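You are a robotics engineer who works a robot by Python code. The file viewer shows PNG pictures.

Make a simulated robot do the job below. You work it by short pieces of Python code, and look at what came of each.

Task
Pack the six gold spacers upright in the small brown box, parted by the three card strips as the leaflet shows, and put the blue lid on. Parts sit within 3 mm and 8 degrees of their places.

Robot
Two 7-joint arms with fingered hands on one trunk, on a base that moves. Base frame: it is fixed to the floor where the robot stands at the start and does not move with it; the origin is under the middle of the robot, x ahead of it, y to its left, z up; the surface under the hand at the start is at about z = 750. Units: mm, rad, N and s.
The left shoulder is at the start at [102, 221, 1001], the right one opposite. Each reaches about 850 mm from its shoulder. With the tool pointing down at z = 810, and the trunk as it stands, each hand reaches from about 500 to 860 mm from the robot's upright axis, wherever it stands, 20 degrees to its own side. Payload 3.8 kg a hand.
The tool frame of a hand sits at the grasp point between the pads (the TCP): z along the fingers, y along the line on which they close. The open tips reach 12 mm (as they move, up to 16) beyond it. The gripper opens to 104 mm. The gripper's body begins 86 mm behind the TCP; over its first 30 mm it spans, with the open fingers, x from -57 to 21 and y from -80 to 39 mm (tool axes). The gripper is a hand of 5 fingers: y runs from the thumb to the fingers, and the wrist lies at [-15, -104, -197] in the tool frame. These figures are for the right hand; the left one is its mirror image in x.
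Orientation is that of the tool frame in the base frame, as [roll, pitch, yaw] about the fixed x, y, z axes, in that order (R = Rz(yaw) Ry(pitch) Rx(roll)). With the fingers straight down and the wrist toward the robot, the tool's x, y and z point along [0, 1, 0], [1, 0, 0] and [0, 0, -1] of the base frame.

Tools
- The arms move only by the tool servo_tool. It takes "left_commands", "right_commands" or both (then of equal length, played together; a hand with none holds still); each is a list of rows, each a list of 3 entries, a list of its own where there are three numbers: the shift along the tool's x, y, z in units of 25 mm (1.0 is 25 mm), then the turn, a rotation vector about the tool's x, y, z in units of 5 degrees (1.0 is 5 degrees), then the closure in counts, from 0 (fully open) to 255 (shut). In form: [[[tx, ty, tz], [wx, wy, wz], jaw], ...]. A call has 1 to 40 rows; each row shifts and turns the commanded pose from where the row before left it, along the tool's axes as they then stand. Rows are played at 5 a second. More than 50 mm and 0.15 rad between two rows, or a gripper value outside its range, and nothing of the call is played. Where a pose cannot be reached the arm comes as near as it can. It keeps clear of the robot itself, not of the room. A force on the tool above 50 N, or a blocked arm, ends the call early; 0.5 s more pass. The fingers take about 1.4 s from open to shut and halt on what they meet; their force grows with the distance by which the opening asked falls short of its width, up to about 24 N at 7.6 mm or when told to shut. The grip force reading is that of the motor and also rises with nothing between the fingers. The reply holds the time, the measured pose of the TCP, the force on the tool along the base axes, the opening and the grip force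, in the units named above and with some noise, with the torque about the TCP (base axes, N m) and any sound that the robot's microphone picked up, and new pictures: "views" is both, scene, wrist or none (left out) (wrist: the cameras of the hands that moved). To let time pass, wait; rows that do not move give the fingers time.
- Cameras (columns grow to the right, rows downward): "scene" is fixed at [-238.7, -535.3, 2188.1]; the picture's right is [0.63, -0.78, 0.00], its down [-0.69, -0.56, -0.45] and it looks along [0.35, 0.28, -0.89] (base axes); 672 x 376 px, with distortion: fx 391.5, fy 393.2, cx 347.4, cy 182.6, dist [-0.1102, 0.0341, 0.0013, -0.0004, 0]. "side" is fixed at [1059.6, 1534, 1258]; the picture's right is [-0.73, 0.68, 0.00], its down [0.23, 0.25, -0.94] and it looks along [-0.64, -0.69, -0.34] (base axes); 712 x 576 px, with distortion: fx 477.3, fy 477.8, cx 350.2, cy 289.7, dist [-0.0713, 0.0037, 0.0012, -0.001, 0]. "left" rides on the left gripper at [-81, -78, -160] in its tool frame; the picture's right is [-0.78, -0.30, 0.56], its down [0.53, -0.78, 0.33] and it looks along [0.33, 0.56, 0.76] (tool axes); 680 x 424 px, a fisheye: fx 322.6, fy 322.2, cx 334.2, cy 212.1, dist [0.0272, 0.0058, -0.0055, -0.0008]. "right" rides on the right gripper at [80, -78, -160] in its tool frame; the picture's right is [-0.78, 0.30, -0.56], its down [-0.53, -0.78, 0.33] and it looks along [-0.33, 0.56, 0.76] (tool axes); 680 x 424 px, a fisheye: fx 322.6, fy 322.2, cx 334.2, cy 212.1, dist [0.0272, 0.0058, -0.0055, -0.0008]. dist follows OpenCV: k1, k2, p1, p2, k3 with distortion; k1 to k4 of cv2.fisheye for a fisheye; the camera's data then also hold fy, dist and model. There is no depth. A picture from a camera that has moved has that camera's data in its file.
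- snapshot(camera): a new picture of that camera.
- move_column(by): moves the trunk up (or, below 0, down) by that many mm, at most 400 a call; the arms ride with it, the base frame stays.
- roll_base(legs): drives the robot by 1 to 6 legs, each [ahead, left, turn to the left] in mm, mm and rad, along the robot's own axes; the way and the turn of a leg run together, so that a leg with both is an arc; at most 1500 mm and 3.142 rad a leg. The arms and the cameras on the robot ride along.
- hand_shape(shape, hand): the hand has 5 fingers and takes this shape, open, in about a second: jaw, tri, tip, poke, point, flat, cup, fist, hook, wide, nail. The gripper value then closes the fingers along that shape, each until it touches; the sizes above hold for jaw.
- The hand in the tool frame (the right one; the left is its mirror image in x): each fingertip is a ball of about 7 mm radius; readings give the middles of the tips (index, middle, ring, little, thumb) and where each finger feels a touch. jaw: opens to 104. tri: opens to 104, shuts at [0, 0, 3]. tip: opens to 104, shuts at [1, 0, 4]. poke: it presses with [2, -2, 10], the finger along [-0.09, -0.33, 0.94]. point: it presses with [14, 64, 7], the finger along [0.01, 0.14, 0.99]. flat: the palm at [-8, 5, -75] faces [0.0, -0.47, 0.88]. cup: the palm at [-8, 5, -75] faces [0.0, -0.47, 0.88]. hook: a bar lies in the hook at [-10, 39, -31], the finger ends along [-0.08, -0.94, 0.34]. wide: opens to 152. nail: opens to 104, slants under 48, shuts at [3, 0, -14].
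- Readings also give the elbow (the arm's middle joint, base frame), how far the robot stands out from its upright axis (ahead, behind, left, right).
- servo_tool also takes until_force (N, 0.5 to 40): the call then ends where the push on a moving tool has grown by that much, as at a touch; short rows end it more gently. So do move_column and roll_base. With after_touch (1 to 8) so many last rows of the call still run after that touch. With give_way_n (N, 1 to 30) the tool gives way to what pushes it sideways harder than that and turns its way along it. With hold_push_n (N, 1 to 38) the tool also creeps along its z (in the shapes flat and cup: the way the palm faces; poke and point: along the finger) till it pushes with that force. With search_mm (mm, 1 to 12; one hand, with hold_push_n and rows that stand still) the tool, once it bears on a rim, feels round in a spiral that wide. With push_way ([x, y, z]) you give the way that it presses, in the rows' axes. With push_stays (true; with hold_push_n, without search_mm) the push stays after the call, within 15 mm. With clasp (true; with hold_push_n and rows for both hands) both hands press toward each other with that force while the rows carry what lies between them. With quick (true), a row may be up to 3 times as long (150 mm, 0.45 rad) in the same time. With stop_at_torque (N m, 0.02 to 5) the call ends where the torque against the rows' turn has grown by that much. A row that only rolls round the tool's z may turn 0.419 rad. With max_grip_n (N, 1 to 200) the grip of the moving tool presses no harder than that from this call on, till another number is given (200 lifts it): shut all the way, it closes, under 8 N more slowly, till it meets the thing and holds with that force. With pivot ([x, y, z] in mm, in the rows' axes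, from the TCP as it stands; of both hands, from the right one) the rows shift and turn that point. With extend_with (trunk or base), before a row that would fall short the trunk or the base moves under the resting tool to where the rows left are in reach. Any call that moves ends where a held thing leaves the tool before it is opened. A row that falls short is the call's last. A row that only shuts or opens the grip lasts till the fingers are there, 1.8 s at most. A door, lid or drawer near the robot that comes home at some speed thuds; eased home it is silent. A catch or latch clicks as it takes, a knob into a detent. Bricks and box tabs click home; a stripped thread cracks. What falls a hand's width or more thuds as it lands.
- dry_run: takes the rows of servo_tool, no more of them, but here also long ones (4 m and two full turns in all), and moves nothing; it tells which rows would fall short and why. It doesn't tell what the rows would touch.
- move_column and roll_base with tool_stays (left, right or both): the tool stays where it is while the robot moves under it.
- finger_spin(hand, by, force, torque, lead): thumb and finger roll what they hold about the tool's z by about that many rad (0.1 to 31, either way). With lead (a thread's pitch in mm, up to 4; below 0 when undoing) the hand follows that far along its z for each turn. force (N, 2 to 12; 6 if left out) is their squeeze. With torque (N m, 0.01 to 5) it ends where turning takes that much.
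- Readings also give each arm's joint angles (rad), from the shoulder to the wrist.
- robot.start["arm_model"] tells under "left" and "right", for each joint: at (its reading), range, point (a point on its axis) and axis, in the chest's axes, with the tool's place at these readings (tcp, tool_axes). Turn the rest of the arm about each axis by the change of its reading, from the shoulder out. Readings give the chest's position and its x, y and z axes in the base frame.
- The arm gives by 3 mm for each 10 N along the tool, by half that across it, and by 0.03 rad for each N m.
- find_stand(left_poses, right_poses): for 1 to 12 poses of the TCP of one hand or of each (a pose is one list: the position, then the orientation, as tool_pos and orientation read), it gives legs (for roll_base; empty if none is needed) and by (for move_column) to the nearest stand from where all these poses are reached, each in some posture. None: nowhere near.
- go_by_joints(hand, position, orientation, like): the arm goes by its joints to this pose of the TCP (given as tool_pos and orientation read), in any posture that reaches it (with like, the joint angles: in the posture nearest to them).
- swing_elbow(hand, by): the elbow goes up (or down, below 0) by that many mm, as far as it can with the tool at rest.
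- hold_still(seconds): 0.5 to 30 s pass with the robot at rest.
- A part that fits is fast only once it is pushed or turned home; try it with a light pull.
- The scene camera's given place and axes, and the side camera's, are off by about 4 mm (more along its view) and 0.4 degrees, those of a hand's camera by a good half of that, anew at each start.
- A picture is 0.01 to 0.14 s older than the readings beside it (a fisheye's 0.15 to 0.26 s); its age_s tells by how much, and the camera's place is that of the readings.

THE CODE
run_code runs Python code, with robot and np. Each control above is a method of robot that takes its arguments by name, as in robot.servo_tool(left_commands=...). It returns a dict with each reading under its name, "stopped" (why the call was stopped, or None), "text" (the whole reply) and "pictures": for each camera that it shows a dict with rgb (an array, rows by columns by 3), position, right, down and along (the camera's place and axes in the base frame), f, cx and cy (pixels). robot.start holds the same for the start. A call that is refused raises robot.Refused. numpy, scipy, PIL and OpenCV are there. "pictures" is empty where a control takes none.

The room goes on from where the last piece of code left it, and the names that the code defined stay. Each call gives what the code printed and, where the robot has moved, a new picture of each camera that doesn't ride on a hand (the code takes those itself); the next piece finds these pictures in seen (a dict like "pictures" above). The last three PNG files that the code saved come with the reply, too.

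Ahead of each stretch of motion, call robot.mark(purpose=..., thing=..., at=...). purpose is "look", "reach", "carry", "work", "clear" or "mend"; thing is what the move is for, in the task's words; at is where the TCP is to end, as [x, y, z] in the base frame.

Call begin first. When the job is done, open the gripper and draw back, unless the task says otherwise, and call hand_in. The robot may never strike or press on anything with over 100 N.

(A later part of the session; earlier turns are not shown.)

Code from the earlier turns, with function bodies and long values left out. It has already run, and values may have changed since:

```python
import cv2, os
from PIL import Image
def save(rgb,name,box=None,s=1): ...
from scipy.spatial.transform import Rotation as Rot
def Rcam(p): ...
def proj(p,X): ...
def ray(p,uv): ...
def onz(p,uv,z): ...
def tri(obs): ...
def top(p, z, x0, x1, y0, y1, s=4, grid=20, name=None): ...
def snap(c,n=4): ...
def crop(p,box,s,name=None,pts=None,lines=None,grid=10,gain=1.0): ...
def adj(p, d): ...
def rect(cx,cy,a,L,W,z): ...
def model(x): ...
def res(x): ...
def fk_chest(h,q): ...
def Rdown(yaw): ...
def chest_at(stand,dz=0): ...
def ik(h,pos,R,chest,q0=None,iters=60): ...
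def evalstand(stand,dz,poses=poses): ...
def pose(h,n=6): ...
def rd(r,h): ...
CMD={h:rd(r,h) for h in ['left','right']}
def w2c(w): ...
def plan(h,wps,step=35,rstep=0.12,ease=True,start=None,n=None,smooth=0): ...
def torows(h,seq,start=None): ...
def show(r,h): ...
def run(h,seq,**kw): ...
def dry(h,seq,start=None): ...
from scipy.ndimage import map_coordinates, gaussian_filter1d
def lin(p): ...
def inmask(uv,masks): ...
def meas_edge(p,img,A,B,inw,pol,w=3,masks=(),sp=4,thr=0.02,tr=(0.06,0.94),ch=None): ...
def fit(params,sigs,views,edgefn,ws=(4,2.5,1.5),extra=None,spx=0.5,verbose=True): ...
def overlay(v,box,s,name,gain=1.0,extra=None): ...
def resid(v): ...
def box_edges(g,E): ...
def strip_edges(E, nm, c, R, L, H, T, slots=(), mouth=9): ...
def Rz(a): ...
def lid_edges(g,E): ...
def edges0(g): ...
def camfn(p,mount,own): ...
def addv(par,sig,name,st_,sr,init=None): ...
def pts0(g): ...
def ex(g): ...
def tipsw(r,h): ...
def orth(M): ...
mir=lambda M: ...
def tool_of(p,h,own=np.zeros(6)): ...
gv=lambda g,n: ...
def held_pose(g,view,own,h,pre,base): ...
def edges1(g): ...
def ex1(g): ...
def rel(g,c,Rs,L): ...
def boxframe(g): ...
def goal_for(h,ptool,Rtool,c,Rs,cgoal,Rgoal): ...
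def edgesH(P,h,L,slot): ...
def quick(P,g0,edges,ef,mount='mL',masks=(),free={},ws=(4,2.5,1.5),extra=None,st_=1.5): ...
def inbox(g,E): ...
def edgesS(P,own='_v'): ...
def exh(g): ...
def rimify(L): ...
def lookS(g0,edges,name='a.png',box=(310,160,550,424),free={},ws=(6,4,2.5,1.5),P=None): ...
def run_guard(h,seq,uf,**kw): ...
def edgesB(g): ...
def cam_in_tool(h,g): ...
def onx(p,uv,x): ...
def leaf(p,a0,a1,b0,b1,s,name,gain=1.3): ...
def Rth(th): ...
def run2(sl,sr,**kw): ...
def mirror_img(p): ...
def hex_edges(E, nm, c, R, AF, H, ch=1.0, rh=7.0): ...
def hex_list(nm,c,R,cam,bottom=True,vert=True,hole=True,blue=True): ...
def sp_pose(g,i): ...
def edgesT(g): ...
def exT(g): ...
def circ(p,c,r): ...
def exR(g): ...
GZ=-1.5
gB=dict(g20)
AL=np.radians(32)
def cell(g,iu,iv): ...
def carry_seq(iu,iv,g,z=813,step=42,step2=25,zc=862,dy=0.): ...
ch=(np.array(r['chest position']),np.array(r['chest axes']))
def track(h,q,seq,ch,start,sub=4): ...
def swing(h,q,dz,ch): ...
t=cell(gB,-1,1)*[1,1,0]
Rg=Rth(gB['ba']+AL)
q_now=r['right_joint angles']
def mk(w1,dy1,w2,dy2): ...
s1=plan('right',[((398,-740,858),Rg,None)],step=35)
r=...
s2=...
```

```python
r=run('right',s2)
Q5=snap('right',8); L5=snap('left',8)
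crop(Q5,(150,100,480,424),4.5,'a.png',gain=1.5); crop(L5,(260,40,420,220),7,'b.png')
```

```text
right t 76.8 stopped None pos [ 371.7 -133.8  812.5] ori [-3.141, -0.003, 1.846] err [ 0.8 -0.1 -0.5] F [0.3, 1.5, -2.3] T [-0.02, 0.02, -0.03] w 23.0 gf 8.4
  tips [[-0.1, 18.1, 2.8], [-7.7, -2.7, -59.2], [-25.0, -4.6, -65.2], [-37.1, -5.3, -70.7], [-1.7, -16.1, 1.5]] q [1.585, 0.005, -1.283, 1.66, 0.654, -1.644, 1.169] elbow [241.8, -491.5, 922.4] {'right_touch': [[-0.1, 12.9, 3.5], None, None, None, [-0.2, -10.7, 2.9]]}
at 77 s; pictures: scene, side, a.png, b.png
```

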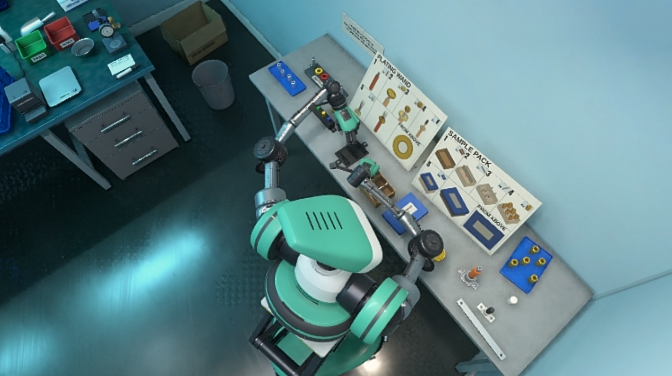

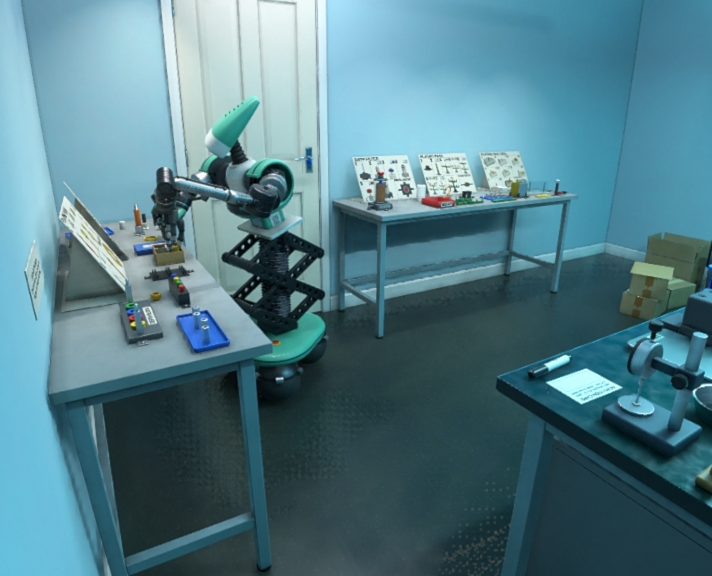

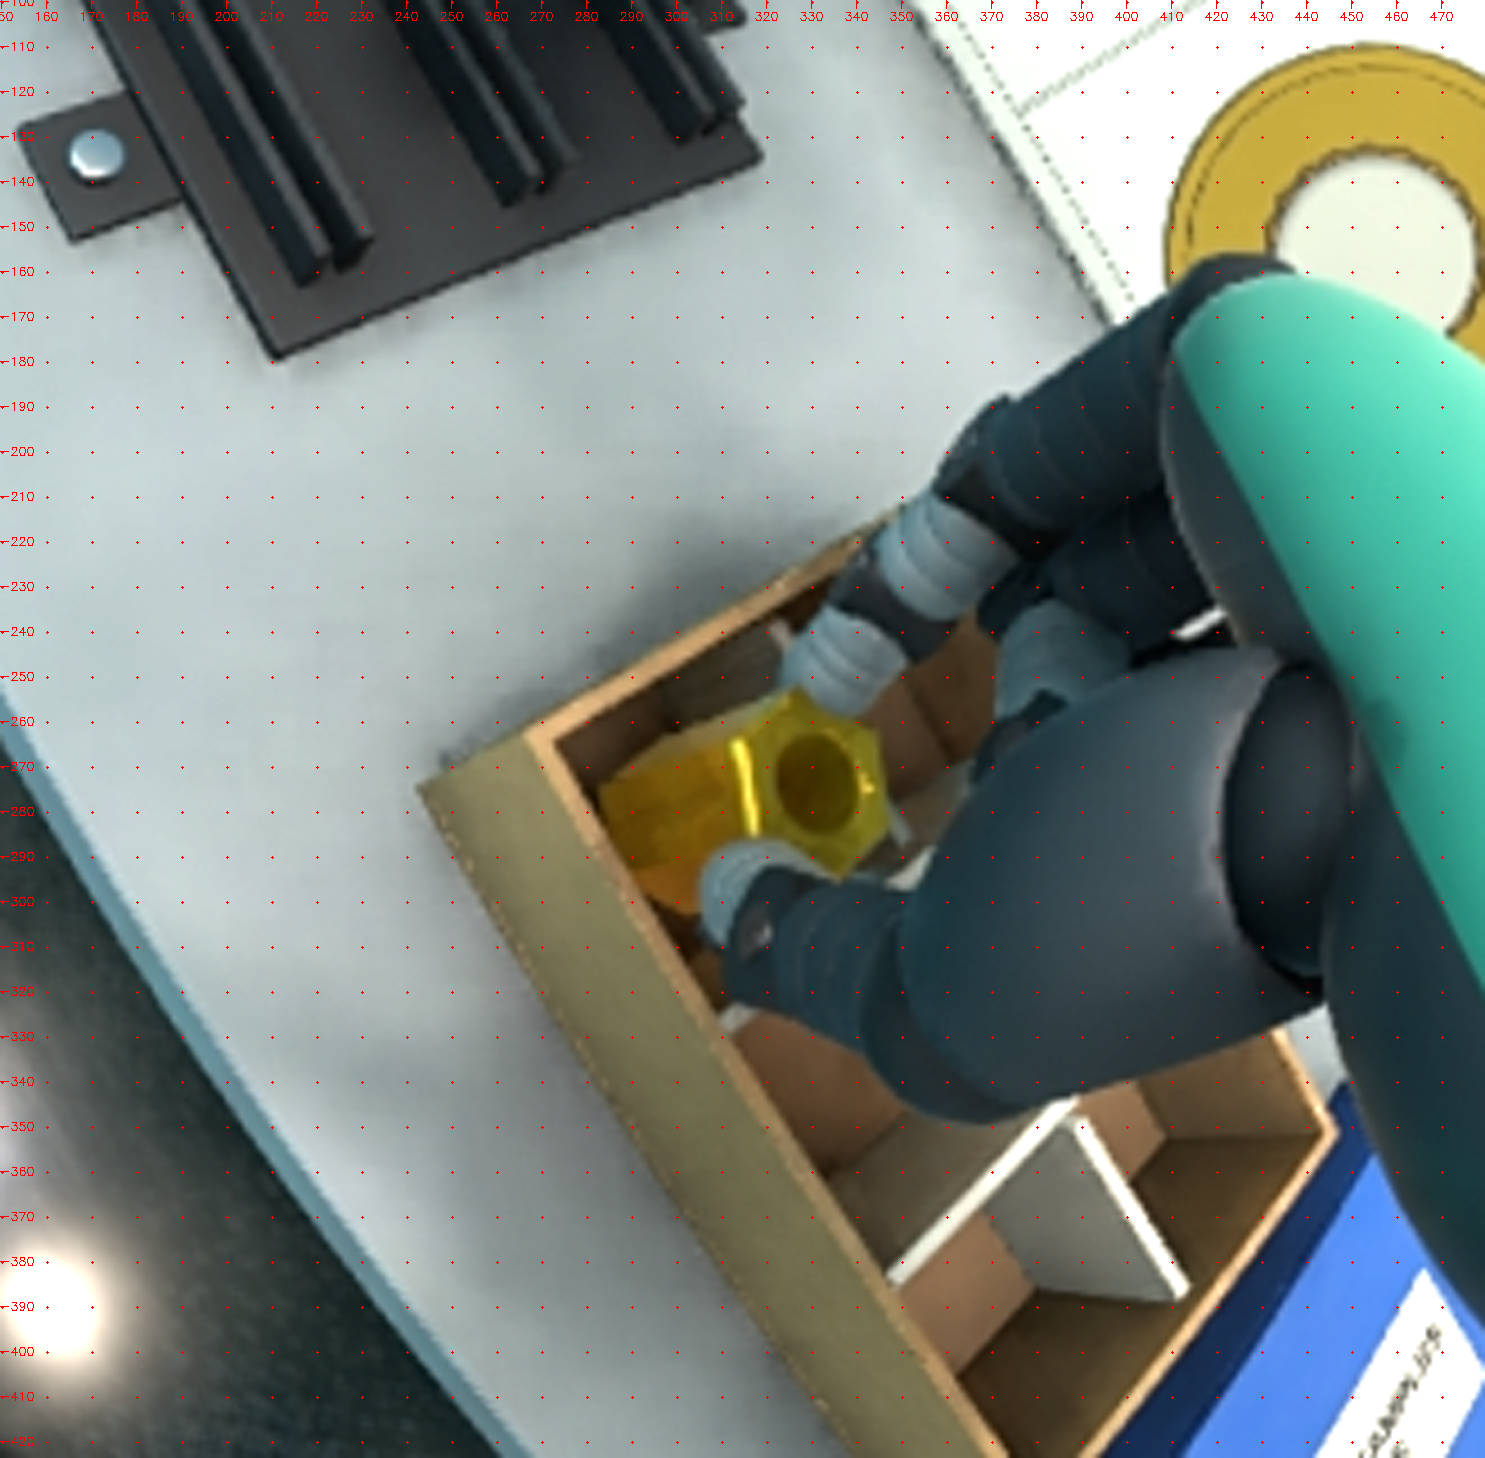

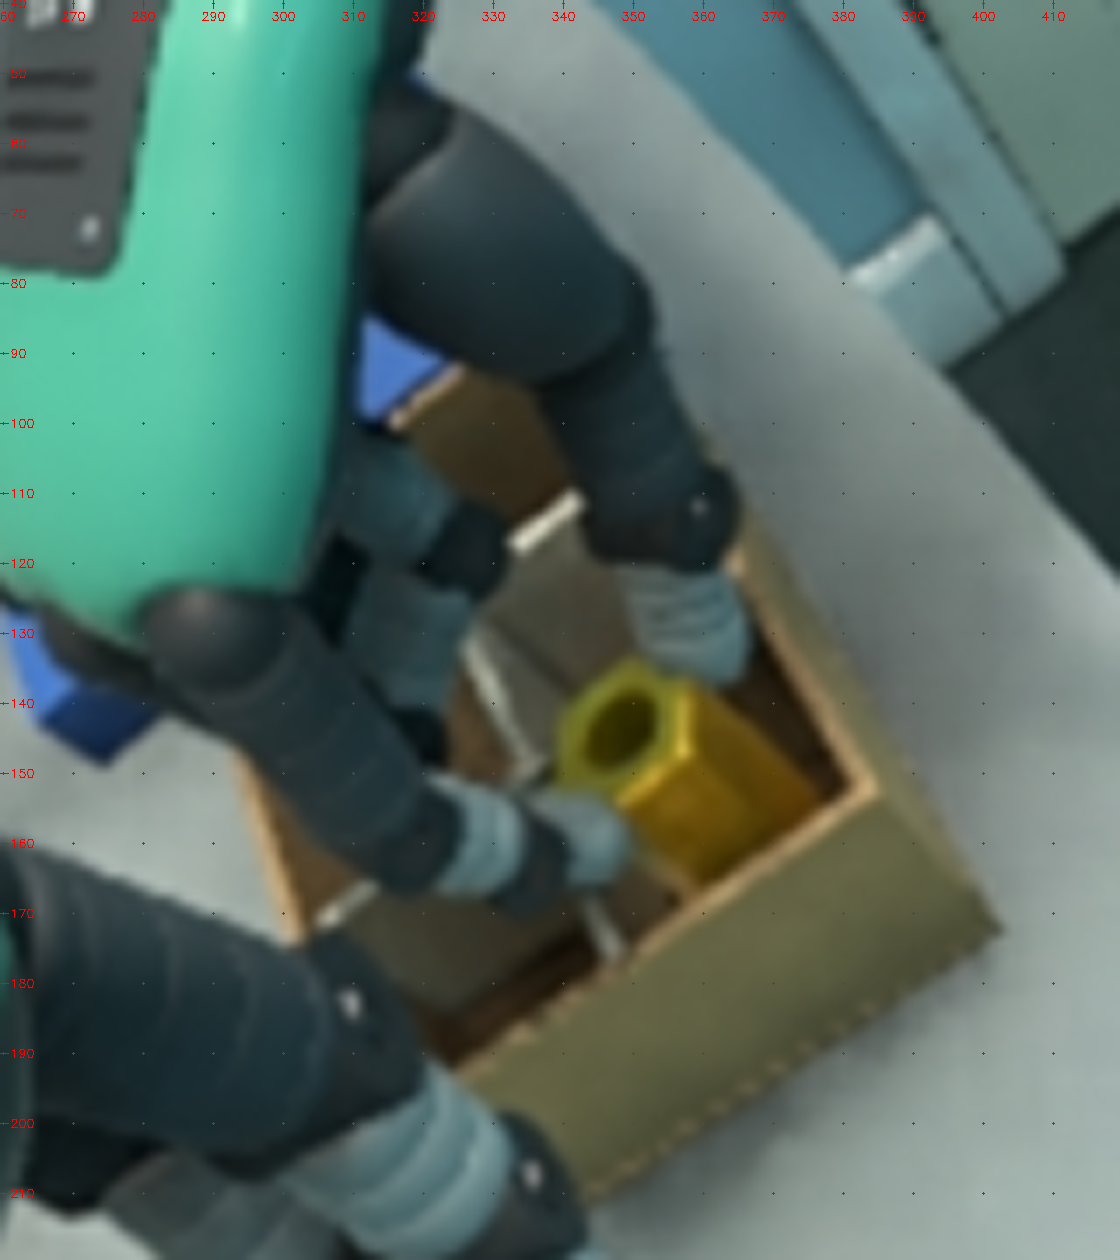

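```python
_meas0=meas_edge
def meas_edge(p,img,A,B,inw,pol,w=3,masks=(),ok=None,**kw):
    m=_meas0(p,img,A,B,inw,pol,w,masks,**kw)
    if ok is None: return m
    out=[]
    for t,u,n in m:
        x=u+n*1.3; c=np.array([map_coordinates(img[...,k],[[x[1]],[x[0]]],order=1)[0] for k in range(3)])*255
        if ok(c): out.append((t,u,n))
    return out
isrim=lambda c: c[0]>85 and c[0]-c[2]>0.22*c[0] and c[0]>c[1]*1.07
iswhite=lambda c: c.min()>95 and abs(c[0]-c[2])<0.25*c[0] and c[0]>c[2]*0.97
isgold=lambda c: c[0]-c[2]>0.35*c[0] and c[0]>35
iswall=lambda c: c[0]-c[2]>0.1*c[0] and c[0]>25
def lock(P,g,mount,own,masks,rng=7):
    q=camfn(P,mount,own)(g); t=g['bt']; C=rect(g['bx'],g['by'],g['ba'],g['bL']-t,g['bW']-t,g['bz'])
    X=np.concatenate([np.linspace(C[i],C[(i+1)%4],60) for i in range(4)]); uv=proj(q,X)
    uv=np.array([u for u in uv if 9<u[0]<670 and 9<u[1]<414 and not inmask(u,masks)])
    im=P['rgb'].astype(np.float32); L=im[...,0]; f=np.clip(cv2.GaussianBlur(L,(0,0),1.0)-cv2.GaussianBlur(L,(0,0),4),0,40)*np.clip((L-im[...,2])/40,0,1)
    best=max((map_coordinates(f,[uv[:,1]+b,uv[:,0]+a],order=1).sum(),a,b) for a in np.arange(-rng,rng+.1,.5) for b in np.arange(-rng,rng+.1,.5))
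    d=np.linalg.norm(X.mean(0)-q['position']); sh=-(best[1]*q['right']+best[2]*q['down'])*d/q['f']
    return sh
def camfn2(P,mount,own,sh):
    f0=camfn(P,mount,own)
    def f(g):
        q=f0(g); q['position']=q['position']+sh; return q
    return f
RO=dict(pol=0,ok=isrim); RI=dict(pol=1,ok=isrim); WS=dict(ok=iswhite)
def box_list(cam,g):
    o,Rb=boxframe(g); d=Rb.T@(np.array(cam)-o)
    L=[('o_'+k,RO) for k in ['far','right','near','left']]+[('i_'+k,RI) for k in ['far','right','near','left']]
    if d[0]<-60: L.append(('b_near',dict(ok=iswall,pol=1,ch=(.5,.2,-.9))))
    if d[1]>85: L.append(('b_left',dict(ok=iswall,pol=1,ch=(.5,.2,-.9))))
    return L+[(k,WS) for k in ['B_tp','B_tm','C_tp','C_tm','D_tp','D_tm']]
def sp_held(g):
    o,Rb=boxframe(g); return o+Rb@np.array([g['qu'],g['qv'],g['qz']]), Rb@Rot.from_rotvec([g['qru'],g['qrv'],0]).as_matrix()@Rz(g['qa'])
PLACED=[]
def sp_in(g,i):
    o,Rb=boxframe(g); return o+Rb@np.array([g['ku%d'%i],g['kv%d'%i],g['kz']]), Rb@Rz(g['ka%d'%i])
def edgesQ(g):
    E={}; box_edges(g,E); inbox(g,E); lid_edges(g,E)
    if 'qu' in g: hex_edges(E,'q',*sp_held(g),g['AF'],g['pH'],1.0,g['rh'])
    for i in PLACED: hex_edges(E,'k%d'%i,*sp_in(g,i),g['AF'],g['pH'],1.0,g['rh'])
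    return E
def gold_list(nm,c,R,cam,vt=(.1,.6),bottom=False):
    n0,n1,up=R.T; d=np.array(cam)-c; f=[(np.cos(a)*n0+np.sin(a)*n1)@d-12>0 for a in np.radians(np.arange(6)*60)]; L=[]
    for i in range(6):
        L.append(('%s_t%d'%(nm,i),dict(tr=(.2,.8),sp=2.5,pol=(1 if f[i] else 0),ok=isgold,thr=.012)))
        if f[i]!=f[i-1] and vt: L.append(('%s_v%d'%(nm,i),dict(tr=vt,sp=3,pol=0,ok=isgold,thr=.012)))
        if f[i] and bottom: L.append(('%s_b%d'%(nm,i),dict(tr=(.2,.8),sp=3,pol=1,ch=(.6,.5,-.3),ok=isgold,thr=.012)))
    return L+[('%s_h%d'%(nm,i),dict(tr=(.4,.6),sp=3,ok=isgold,thr=.01)) for i in range(8)]
maskH=[(321,250),(330,233),(345,215),(365,185),(420,150),(680,150),(680,424),(480,424),(447,330),(370,353),(340,338),(308,320),(302,295),(312,284.5),(323,285),(335,293.5),(352,292),(366,265),(350,252),(340,260),(332,258)]
maskLh=[(0,150),(250,150),(312,172),(340,198),(358,225),(356,260),(376,310),(372,335),(320,365),(0,424)]
def hold_fit(Q,L,g0,htop=(0.3,0.6,-1.4),name='a.png',verbose=True):
    par=dict(g0); sg=dict(bx=1.5,by=1.5,ba=.015,Lu=.7,La=.01,Cv=.7,Dv=.7,Ca=.02,Da=.02)
    addv(par,sg,'_v',1.5,.0015); addv(par,sg,'_w',1.5,.0015)
    shQ=lock(Q,par,'mR','_v',[maskH]); shL=lock(L,par,'mL','_w',[maskLh])
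    pt,Rt=tool_of(Q,'right',np.r_[shQ,0,0,0]); o,Rb=boxframe(par); c=Rb.T@(pt+Rt@np.array(htop)-o); yv=Rb.T@Rt[:,1]
    par.update(qu=c[0],qv=c[1],qz=c[2],qru=0.,qrv=0.,qa=np.arctan2(yv[1],yv[0])); sg.update(qu=2,qv=2,qz=2,qru=.06,qrv=.06,qa=.06)
    for i in PLACED: sg.update({'ku%d'%i:1,'kv%d'%i:1,'ka%d'%i:.05})
    c,Rs=sp_held(par)
    V=[dict(p=Q,cam=camfn2(Q,'mR','_v',shQ),masks=[maskH],edges=box_list(Q['position'],par)+gold_list('q',c,Rs,Q['position'],vt=(.1,.9),bottom=True)),
       dict(p=L,cam=camfn2(L,'mL','_w',shL),masks=[maskLh],edges=box_list(L['position'],par)+gold_list('q',c,Rs,L['position'],vt=(.1,.6)))]
    for v in V:
        for i in PLACED: v['edges']+=gold_list('k%d'%i,*sp_in(par,i),v['p']['position'],vt=None)
    def exq(g):
        pt,Rt=tool_of(Q,'right',gv(g,'_v')+np.r_[shQ,0,0,0]); return (Rt.T@(sp_held(g)[0]-pt)-htop)/np.array([1.5,1.2,1.0])
    g=fit(par,sg,V,edgesQ,ws=(2.5,2,1.5),extra=exq,verbose=verbose)
    pt,Rt=tool_of(Q,'right',gv(g,'_v')+np.r_[shQ,0,0,0]); c,Rs=sp_held(g); o,Rb=boxframe(g)
    top_=Rb.T@(c-o); bot=Rb.T@(c-Rs[:,2]*g['pH']-o)
    print('top',top_.round(2),'bottom',bot.round(2),'turn',np.degrees(g['qa']).round(1),'in tool',(Rt.T@(c-pt)).round(2),'tool in box',(Rb.T@(pt-o)).round(2),'tool-CMD',(pt-CMD['right'][0]).round(1))
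    overlay(V[0],(235,190,455,424),4.5,'t1.png',1.5); overlay(V[1],(275,65,410,215),7.02,'t2.png',1.1)
    a=np.array(Image.open('t1.png')); b=np.array(Image.open('t2.png')); h=min(len(a),len(b)); os.remove('t1.png'); os.remove('t2.png')
    Image.fromarray(np.hstack([a[:h],b[:h]])).save(name)
    return g,pt,Rt,top_,bot
g5,pt,Rt,top_,bot=hold_fit(Q5,L5,gB)
```

```text
bx 380.3(0.9)  by -184.9(0.9)  ba -0.289(0.002)  Lu 0.4(0.2)  La 0.020(0.005)  Cv -24.4(0.3)  Dv 21.9(0.5)  Ca -0.001(0.011)  Da -0.007(0.016)  qu -21.8(0.2)  qv 46.1(0.2)  qz 15.1(0.4)  qru 0.025(0.006)  qrv 0.025(0.008)  qa 0.604(0.029)
top [-21.78  46.11  15.14] bottom [-22.78  47.1  -23.92] turn 34.6 in tool [-1.78  0.4  -1.78] tool in box [-23.08  47.4   13.37] tool-CMD [ 0.8  0.8 -1. ]
at 77 s; pictures: a.png
```

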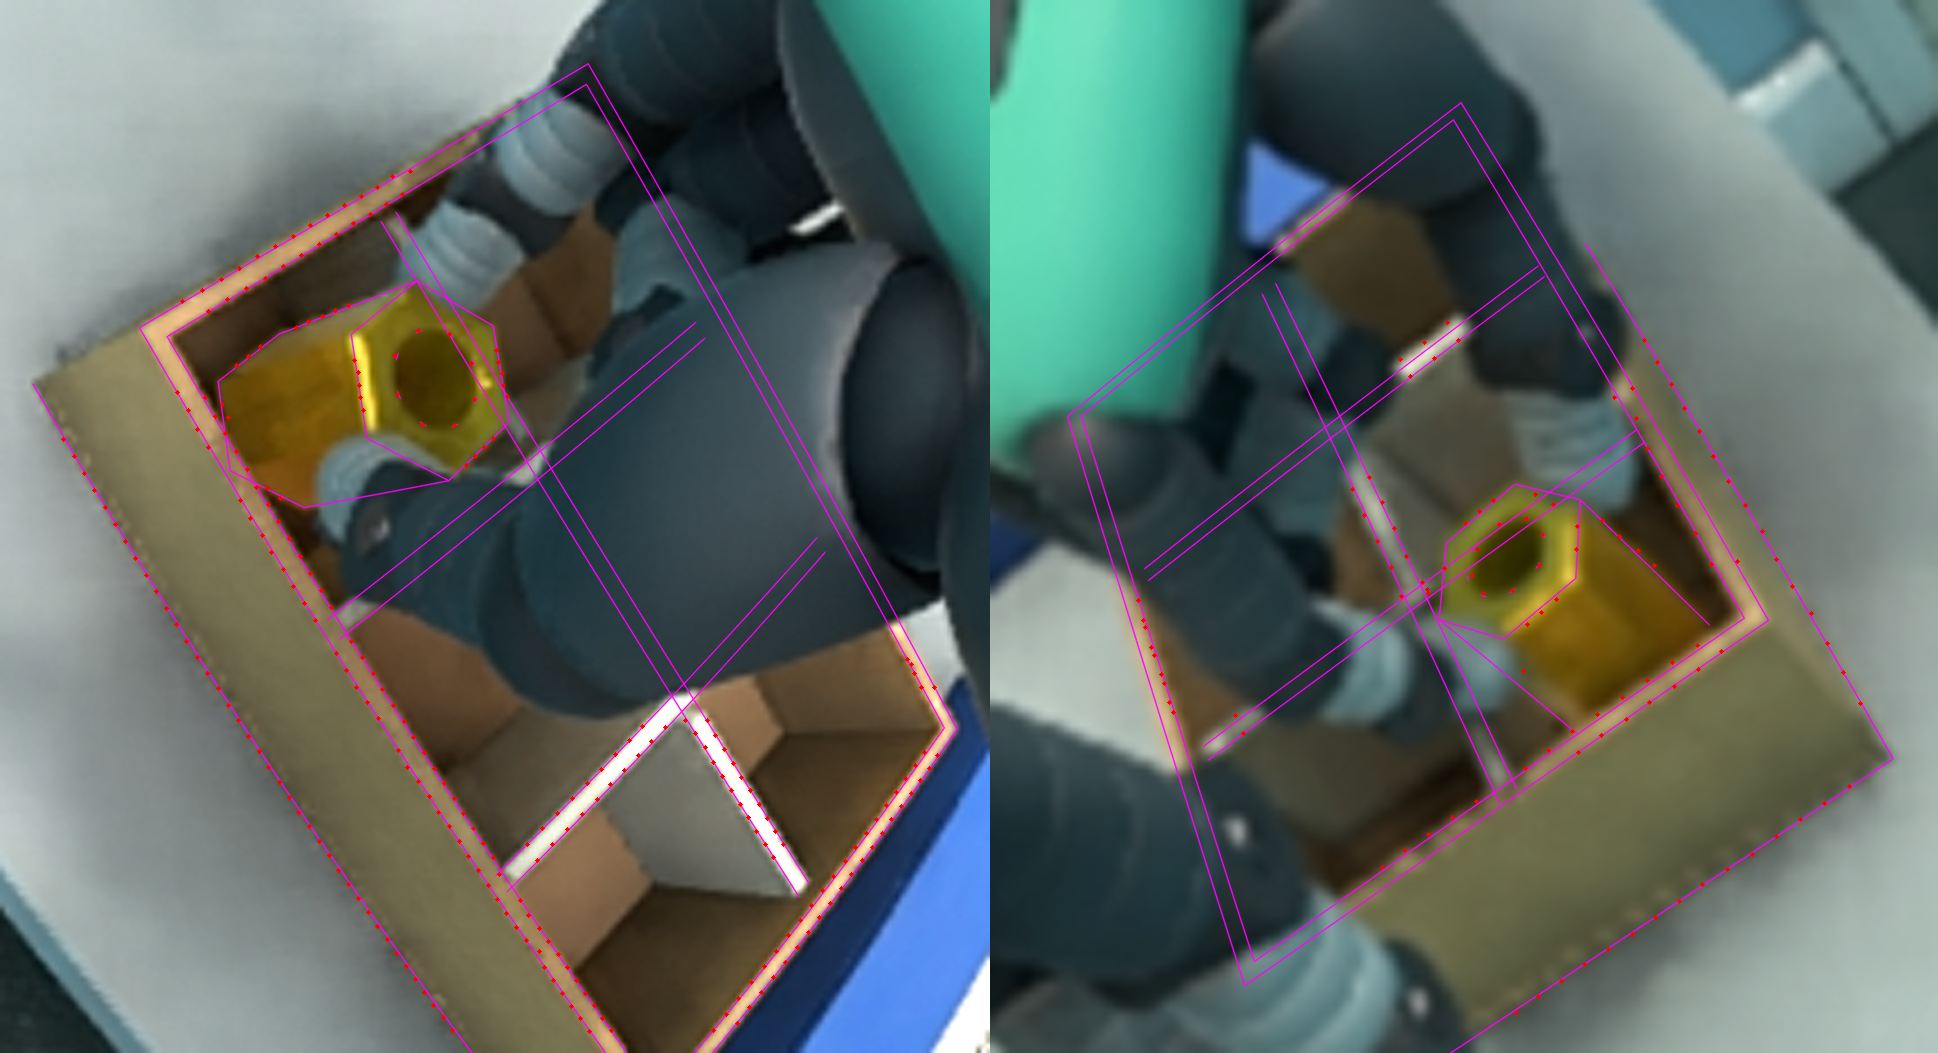

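```python
def release_goal(g,pt,Rt,iu,iv,extra_z=0.):
    o,Rb=boxframe(g); c,Rs=sp_held(g)
    Rgoal=Rb@Rz(AL+np.radians(0.5))
    cg=o+Rb@np.array([23.1*iu,47*iv-0.4,10.])
    dR=Rgoal@Rs.T; pn=cg+dR@(pt-c); Rn=dR@Rt
    need=-99
    for tip,rad in [((0,20.9,3.5),7.1),((-.3,-20.2,2.5),7.6)]:
        b=Rb.T@(pn+Rn@np.array(tip)-o)
        for gap,ze in [(45.7-abs(b[0]),0.),(abs(b[0])-1.5,-4.6)]:
            if gap<rad: need=max(need,ze+np.sqrt(rad**2-max(gap,0)**2)-b[2])
    cg=cg+[0,0,need+extra_z]
    pg,Rg=goal_for('right',pt,Rt,c,Rs,cg,Rgoal)
    print('goal: top z',round(cg[2]-o[2],1),'fall',round(cg[2]-o[2]-g['pH']+41.1,1),'shift',(Rb.T@(pg-CMD['right'][0])).round(1),'rot',Rot.from_matrix(CMD['right'][1].T@Rg).as_rotvec().round(3))
    return pg,Rg
pg,Rg=release_goal(g5,pt,Rt,-1,1,-0.5)
seq=plan('right',[(pg,Rg,None)],n=2,ease=False)+[(pg,Rg,255)]*2
r=run_guard('right',seq,3)
Q6=snap('right',8); L6=snap('left',8)
g6_,pt,Rt,top_,bot=hold_fit(Q6,L6,g5,htop=(-1.5,0.4,-1.7))
```

```text
goal: top z 10.3 fall 12.3 shift [-1.2  0.5 -4.9] rot [-0.007 -0.035  0.037]
right t 77.9 stopped None pos [ 370.3 -133.2  807.9] ori [3.133, 0.034, 1.809] err [ 0.5 -0.4 -0.2] F [0.5, 0.5, -1.3] T [0.0, 0.0, 0.0] w 23.0 gf 8.2
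  tips [[-0.1, 18.1, 2.8], [-7.7, -2.7, -59.2], [-25.0, -4.6, -65.2], [-37.1, -5.3, -70.7], [-1.7, -16.1, 1.5]] q [1.604, -0.023, -1.319, 1.641, 0.639, -1.676, 1.21] elbow [246.3, -486.2, 928.1] {'left_mean force': [-0.28, -0.06, -0.17], 'right_mean force': [-0.13, -0.16, -0.94], 'right_touch': [[0.4, 12.7, 2.6], None, None, None, [0.6, -11.2, 3.4]]}
bx 380.1(0.9)  by -185.1(0.9)  ba -0.289(0.003)  Lu 0.5(0.2)  La 0.020(0.005)  Cv -24.4(0.3)  Dv 21.6(0.4)  Ca 0.001(0.011)  Da -0.010(0.014)  qu -23.3(0.3)  qv 46.5(0.2)  qz 11.7(0.4)  qru 0.000(0.006)  qrv 0.006(0.009)  qa 0.571(0.030)
top [-23.26  46.52  11.74] bottom [-23.5   46.53 -27.34] turn 32.7 in tool [-1.79  0.44 -1.62] tool in box [-24.5   47.8   10.05] tool-CMD [0.5 0.6 0.6]
at 78 s; pictures: scene, side, a.png
```

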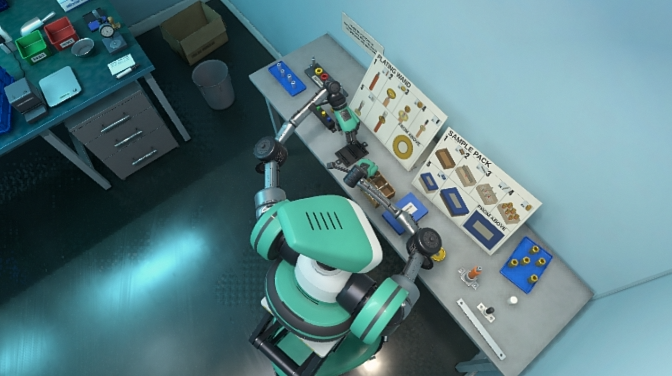

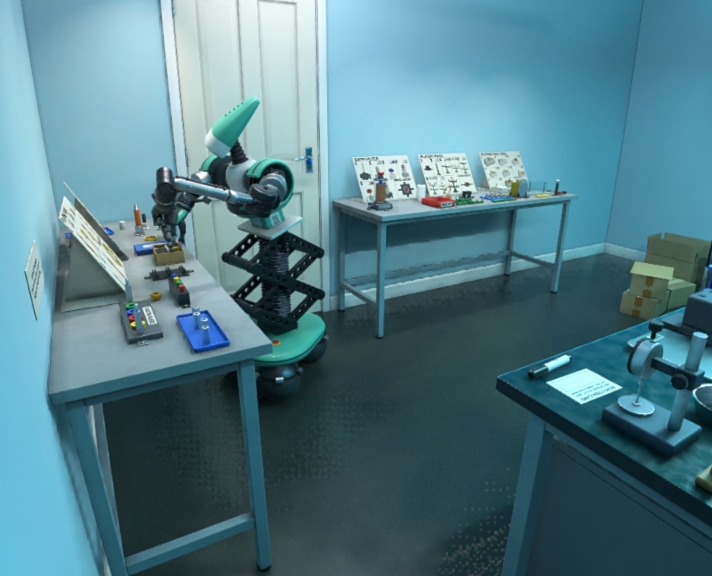

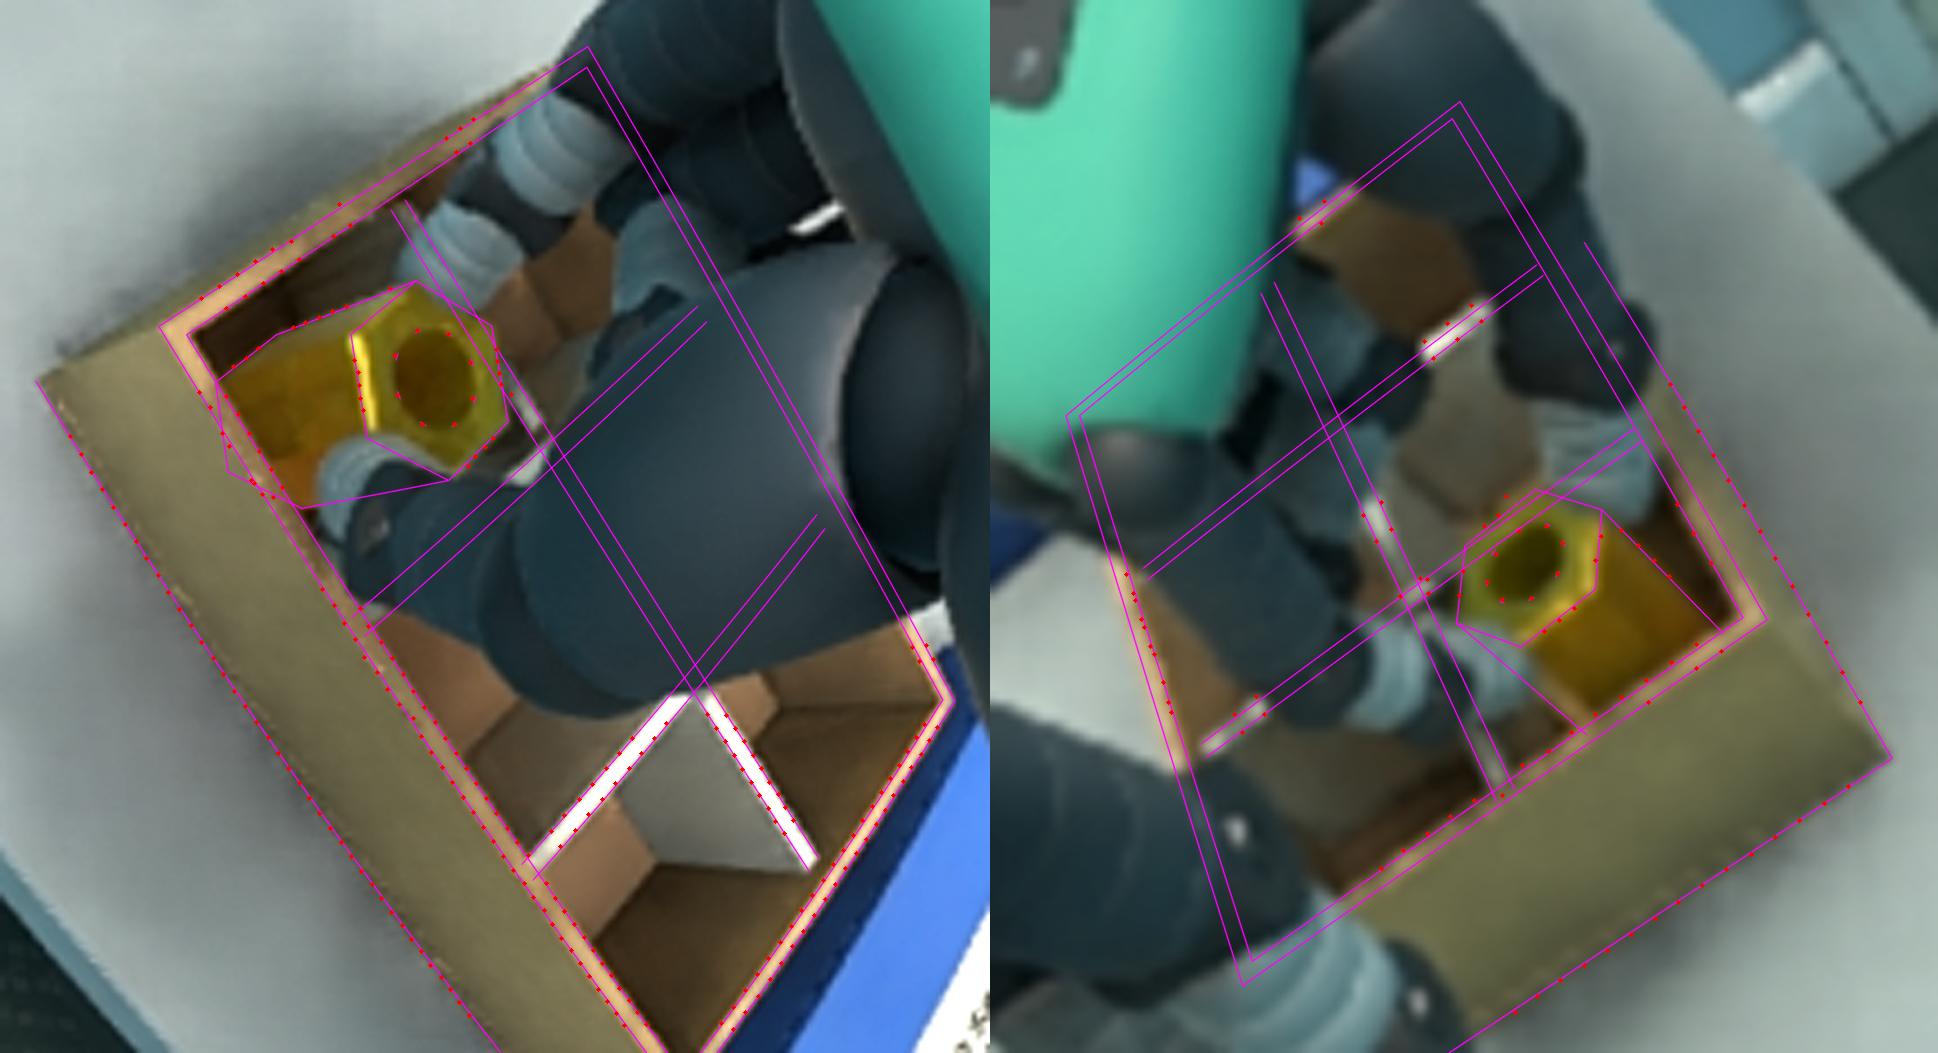

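```python
p,R=CMD['right']; p2=p+[0,0,-1.7]
r=run('right',[(p2,R,255),(p2,R,255)])
robot.mark(purpose='clear',thing='gold spacer 1',at=[370,-133,835])
r=run('right',[(p2,R,w2c(27.5)),(p2+[0,0,5],R,w2c(28)),(p2+[0,0,15],R,w2c(32)),(p2+[0,0,30],R,w2c(36))])
print([l for l in r['text'].split('\n') if 'sound' in l or 'heard' in l or 'thud' in l])
Q7=snap('right',8); L7=snap('left',8)
a=crop(Q7,(220,200,400,380),5.5,gain=1.5); b=crop(L7,(290,90,400,200),9)
Image.fromarray(np.hstack([a,b])).save('a.png')
```

```text
right t 78.4 stopped None pos [ 369.7 -131.7  807.6] ori [3.135, 0.034, 1.809] err [-0.1  1.1  1.2] F [1.1, 0.2, -0.6] T [0.01, -0.02, 0.02] w 23.0 gf 8.3
  tips [[-0.1, 18.1, 2.8], [-7.7, -2.7, -59.2], [-25.0, -4.6, -65.2], [-37.1, -5.3, -70.7], [-1.7, -16.1, 1.5]] q [1.602, -0.023, -1.319, 1.639, 0.639, -1.674, 1.21] elbow [242.9, -485.7, 926.3] {'right_touch': [[-0.6, 13.5, 3.0], None, None, None, [0.2, -11.2, 2.5]]}
right t 80.1 stopped None pos [ 369.  -132.9  838.8] ori [3.133, 0.034, 1.809] err [-0.8 -0.1  2.4] F [-0.5, 0.7, 0.0] T [0.05, 0.02, -0.03] w 37.5 gf 0.0
  tips [[-0.3, 25.3, 4.4], [-7.7, -4.0, -47.4], [-25.1, -7.1, -57.2], [-36.0, -8.9, -64.2], [-0.5, -25.9, 2.0]] q [1.696, -0.023, -1.316, 1.632, 0.73, -1.684, 1.223] elbow [251.9, -483.7, 954.2] {}
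[]
at 80 s; pictures: scene, side, a.png
```

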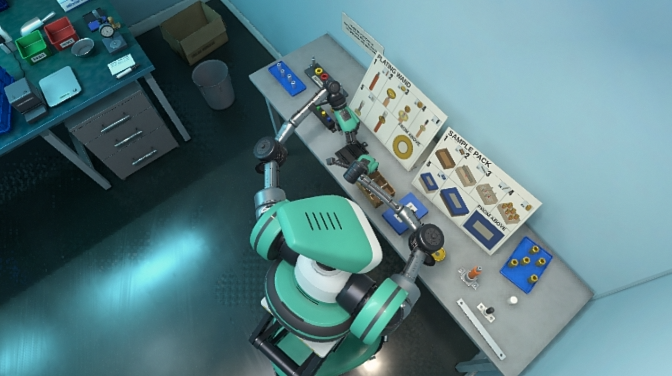

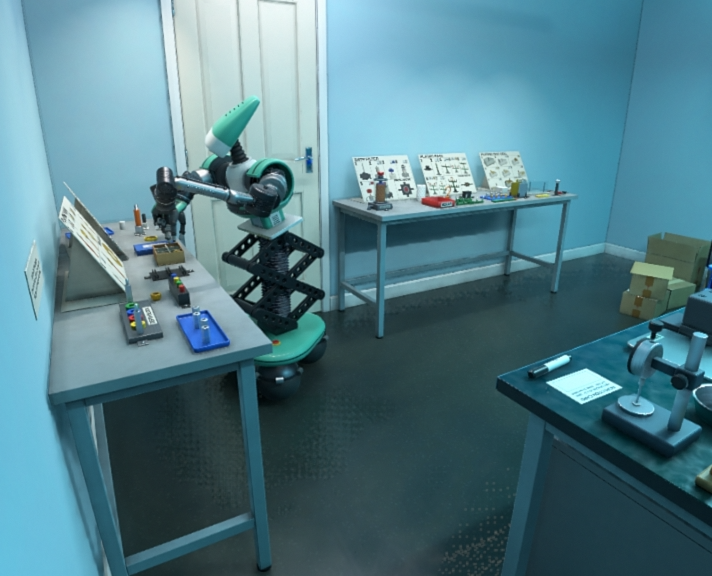

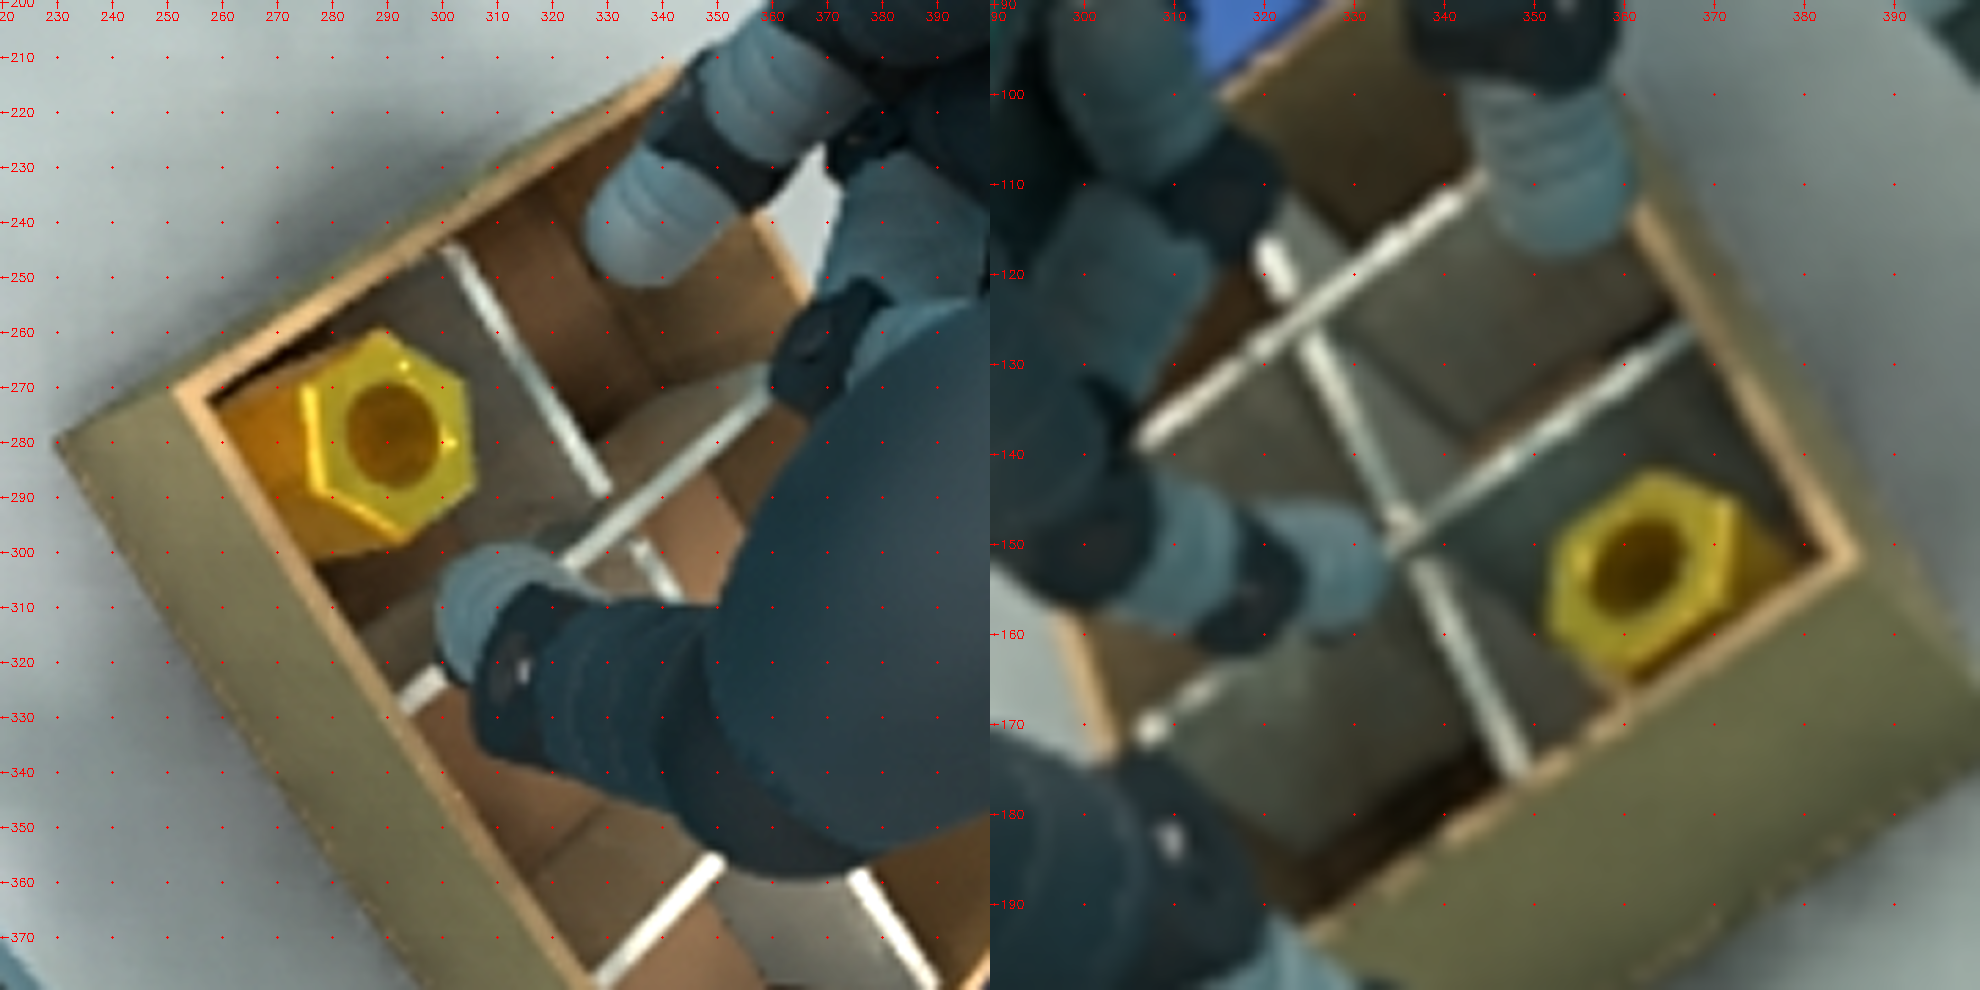

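```python
maskO=[(323,240),(334,222),(345,205),(360,190),(420,150),(680,150),(680,424),(480,424),(447,335),(370,362),(340,350),(304,336),(296,312),(304,297),(325,299),(348,303),(358,275),(356,255),(345,254),(330,254)]
CELLS={}
def placed_fit(Q,L,g0,name='a.png',zfree=False):
    par={k:v for k,v in g0.items() if k[0]!='q'}; sg=dict(bx=1.5,by=1.5,ba=.015,Lu=.7,La=.01,Cv=.7,Dv=.7,Ca=.02,Da=.02)
    if zfree: sg['kz']=1.5
    addv(par,sg,'_v',1.5,.0015); addv(par,sg,'_w',1.5,.0015)
    for i in PLACED: sg.update({'ku%d'%i:3,'kv%d'%i:3,'ka%d'%i:.15})
    V=[]
    for P,m,own,mk_ in [(Q,'mR','_v',maskO),(L,'mL','_w',maskLh)]:
        if P is None: continue
        sh=lock(P,par,m,own,[mk_]); V.append(dict(p=P,cam=camfn2(P,m,own,sh),masks=[mk_],edges=box_list(P['position'],par)+sum([gold_list('k%d'%i,*sp_in(par,i),P['position'],vt=None) for i in PLACED],[])))
    g=fit(par,sg,V,edgesQ,ws=(3.5,2.5,1.5))
    for i in PLACED: print(i,CELLS[i],'off',round(g['ku%d'%i]-23.6*CELLS[i][0],1),round(g['kv%d'%i]-47*CELLS[i][1],1),'turn',round(np.degrees(g['ka%d'%i])-30,1))
    ims=[]
    for v in V:
        uv=proj(v['q'],np.array(rect(g['bx'],g['by'],g['ba'],g['bL'],g['bW'],g['bz']))); lo=np.maximum(uv.min(0)-8,0).astype(int); hi=np.minimum(uv.max(0)+8,[680,424]).astype(int)
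        overlay(v,(lo[0],lo[1],hi[0],hi[1]),900/(hi[1]-lo[1]),'t1.png',1.3); ims.append(np.array(Image.open('t1.png'))[:898]); os.remove('t1.png')
    Image.fromarray(np.hstack(ims)).save(name)
    return g
PLACED[:]=[1]; CELLS[1]=(-1,1)
g0=dict(g6_); g0.update(ku1=-23.4,kv1=46.5,ka1=np.radians(32),kz=-2.0)
gP=placed_fit(Q7,L7,g0,zfree=True)
def reach_seq(i,g,step=44):
    c,Rs=sp_pose(g,i); tgt=c+[0,0,GZ]+OFFT; Rg=Rth(g['pa%d'%i]); p,R=CMD['right']
    wp=[(p*[1,1,0]+[2,-25,852],None,None),((396,-620,862),Rg,None),((400,-715,858),None,w2c(38))]
    if c[0]>455: wp.append(((425,-775,850),None,None))
    wp+=[(tgt+[0,0,48],None,None),(tgt+[0,0,24],None,None)]
    s=plan('right',wp,step=step,smooth=0.7)
    return s+[(tgt+[0,0,z],Rg,w2c(36)) for z in [11,3,0,0]]
OFFT=np.array([0,0,0.4])
seq=reach_seq(3,gP); print(np.array([s[0] for s in seq]).round()); dry('right',seq)
ch=(np.array(r['chest position']),np.array(r['chest axes']))
o_=track('right',r['right_joint angles'],seq,ch,CMD['right'],sub=2)
for k in range(0,len(seq),3): print(seq[k][0].round(),o_[k][0].round(2),o_[k][1].round())
```

```text
bx 380.1(0.9)  by -184.7(0.9)  ba -0.283(0.003)  Lu 0.6(0.2)  La 0.016(0.004)  Cv -24.4(0.3)  Dv 22.2(0.2)  Ca 0.001(0.010)  Da -0.003(0.006)  kz -1.6(0.4)  ku1 -24.7(0.2)  kv1 51.3(0.2)  ka1 0.523(0.036)
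1 (-1, 1) off -1.1 4.3 turn -0.1
[[ 371. -146.  844.]
 [ 373. -176.  851.]
 [ 375. -219.  853.]
 [ 377. -261.  854.]
 [ 379. -304.  855.]
 [ 382. -347.  856.]
 [ 384. -390.  857.]
 [ 386. -433.  858.]
 [ 388. -476.  859.]
 [ 391. -519.  860.]
 [ 393. -562.  861.]
 [ 395. -605.  862.]
 [ 397. -648.  861.]
 [ 399. -691.  859.]
 [ 412. -730.  854.]
 [ 435. -764.  846.]
 [ 448. -783.  833.]
 [ 448. -784.  819.]
 [ 448. -784.  806.]
 [ 448. -784.  798.]
 [ 448. -784.  795.]
 [ 448. -784.  795.]]
every row is in reach
right fingertips at the last pose, as now bent (base frame): [[470.0, -771.0, 791.0], [448.0, -792.0, 843.0], [453.0, -808.0, 851.0], [456.0, -819.0, 859.0], [425.0, -795.0, 793.0]]
[ 371. -146.  844.] [ 1.7   0.02 -1.3   1.67  0.74 -1.7   1.21] [ 250. -496.  955.]
[ 377. -261.  854.] [ 1.64  0.41 -1.19  1.99  0.84 -1.66  1.08] [ 234. -609.  945.]
[ 384. -390.  857.] [ 1.54  0.85 -1.04  2.18  1.02 -1.49  0.82] [ 164. -722.  945.]
[ 391. -519.  860.] [ 1.43  1.27 -0.9   2.15  1.32 -1.24  0.42] [  67. -790.  971.]
[ 397. -648.  861.] [ 1.36  1.52 -0.86  1.93  1.66 -1.1  -0.08] [   3. -809. 1002.]
[ 435. -764.  846.] [ 1.36  1.43 -0.86  1.49  1.78 -1.17 -0.49] [  25. -805.  989.]
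[ 448. -784.  806.] [ 1.32  1.38 -0.89  1.38  1.79 -1.11 -0.59] [  37. -801.  977.]
[ 448. -784.  795.] [ 1.3   1.38 -0.9   1.37  1.8  -1.08 -0.6 ] [  37. -801.  975.]
at 80 s; pictures: scene, side, a.png
```

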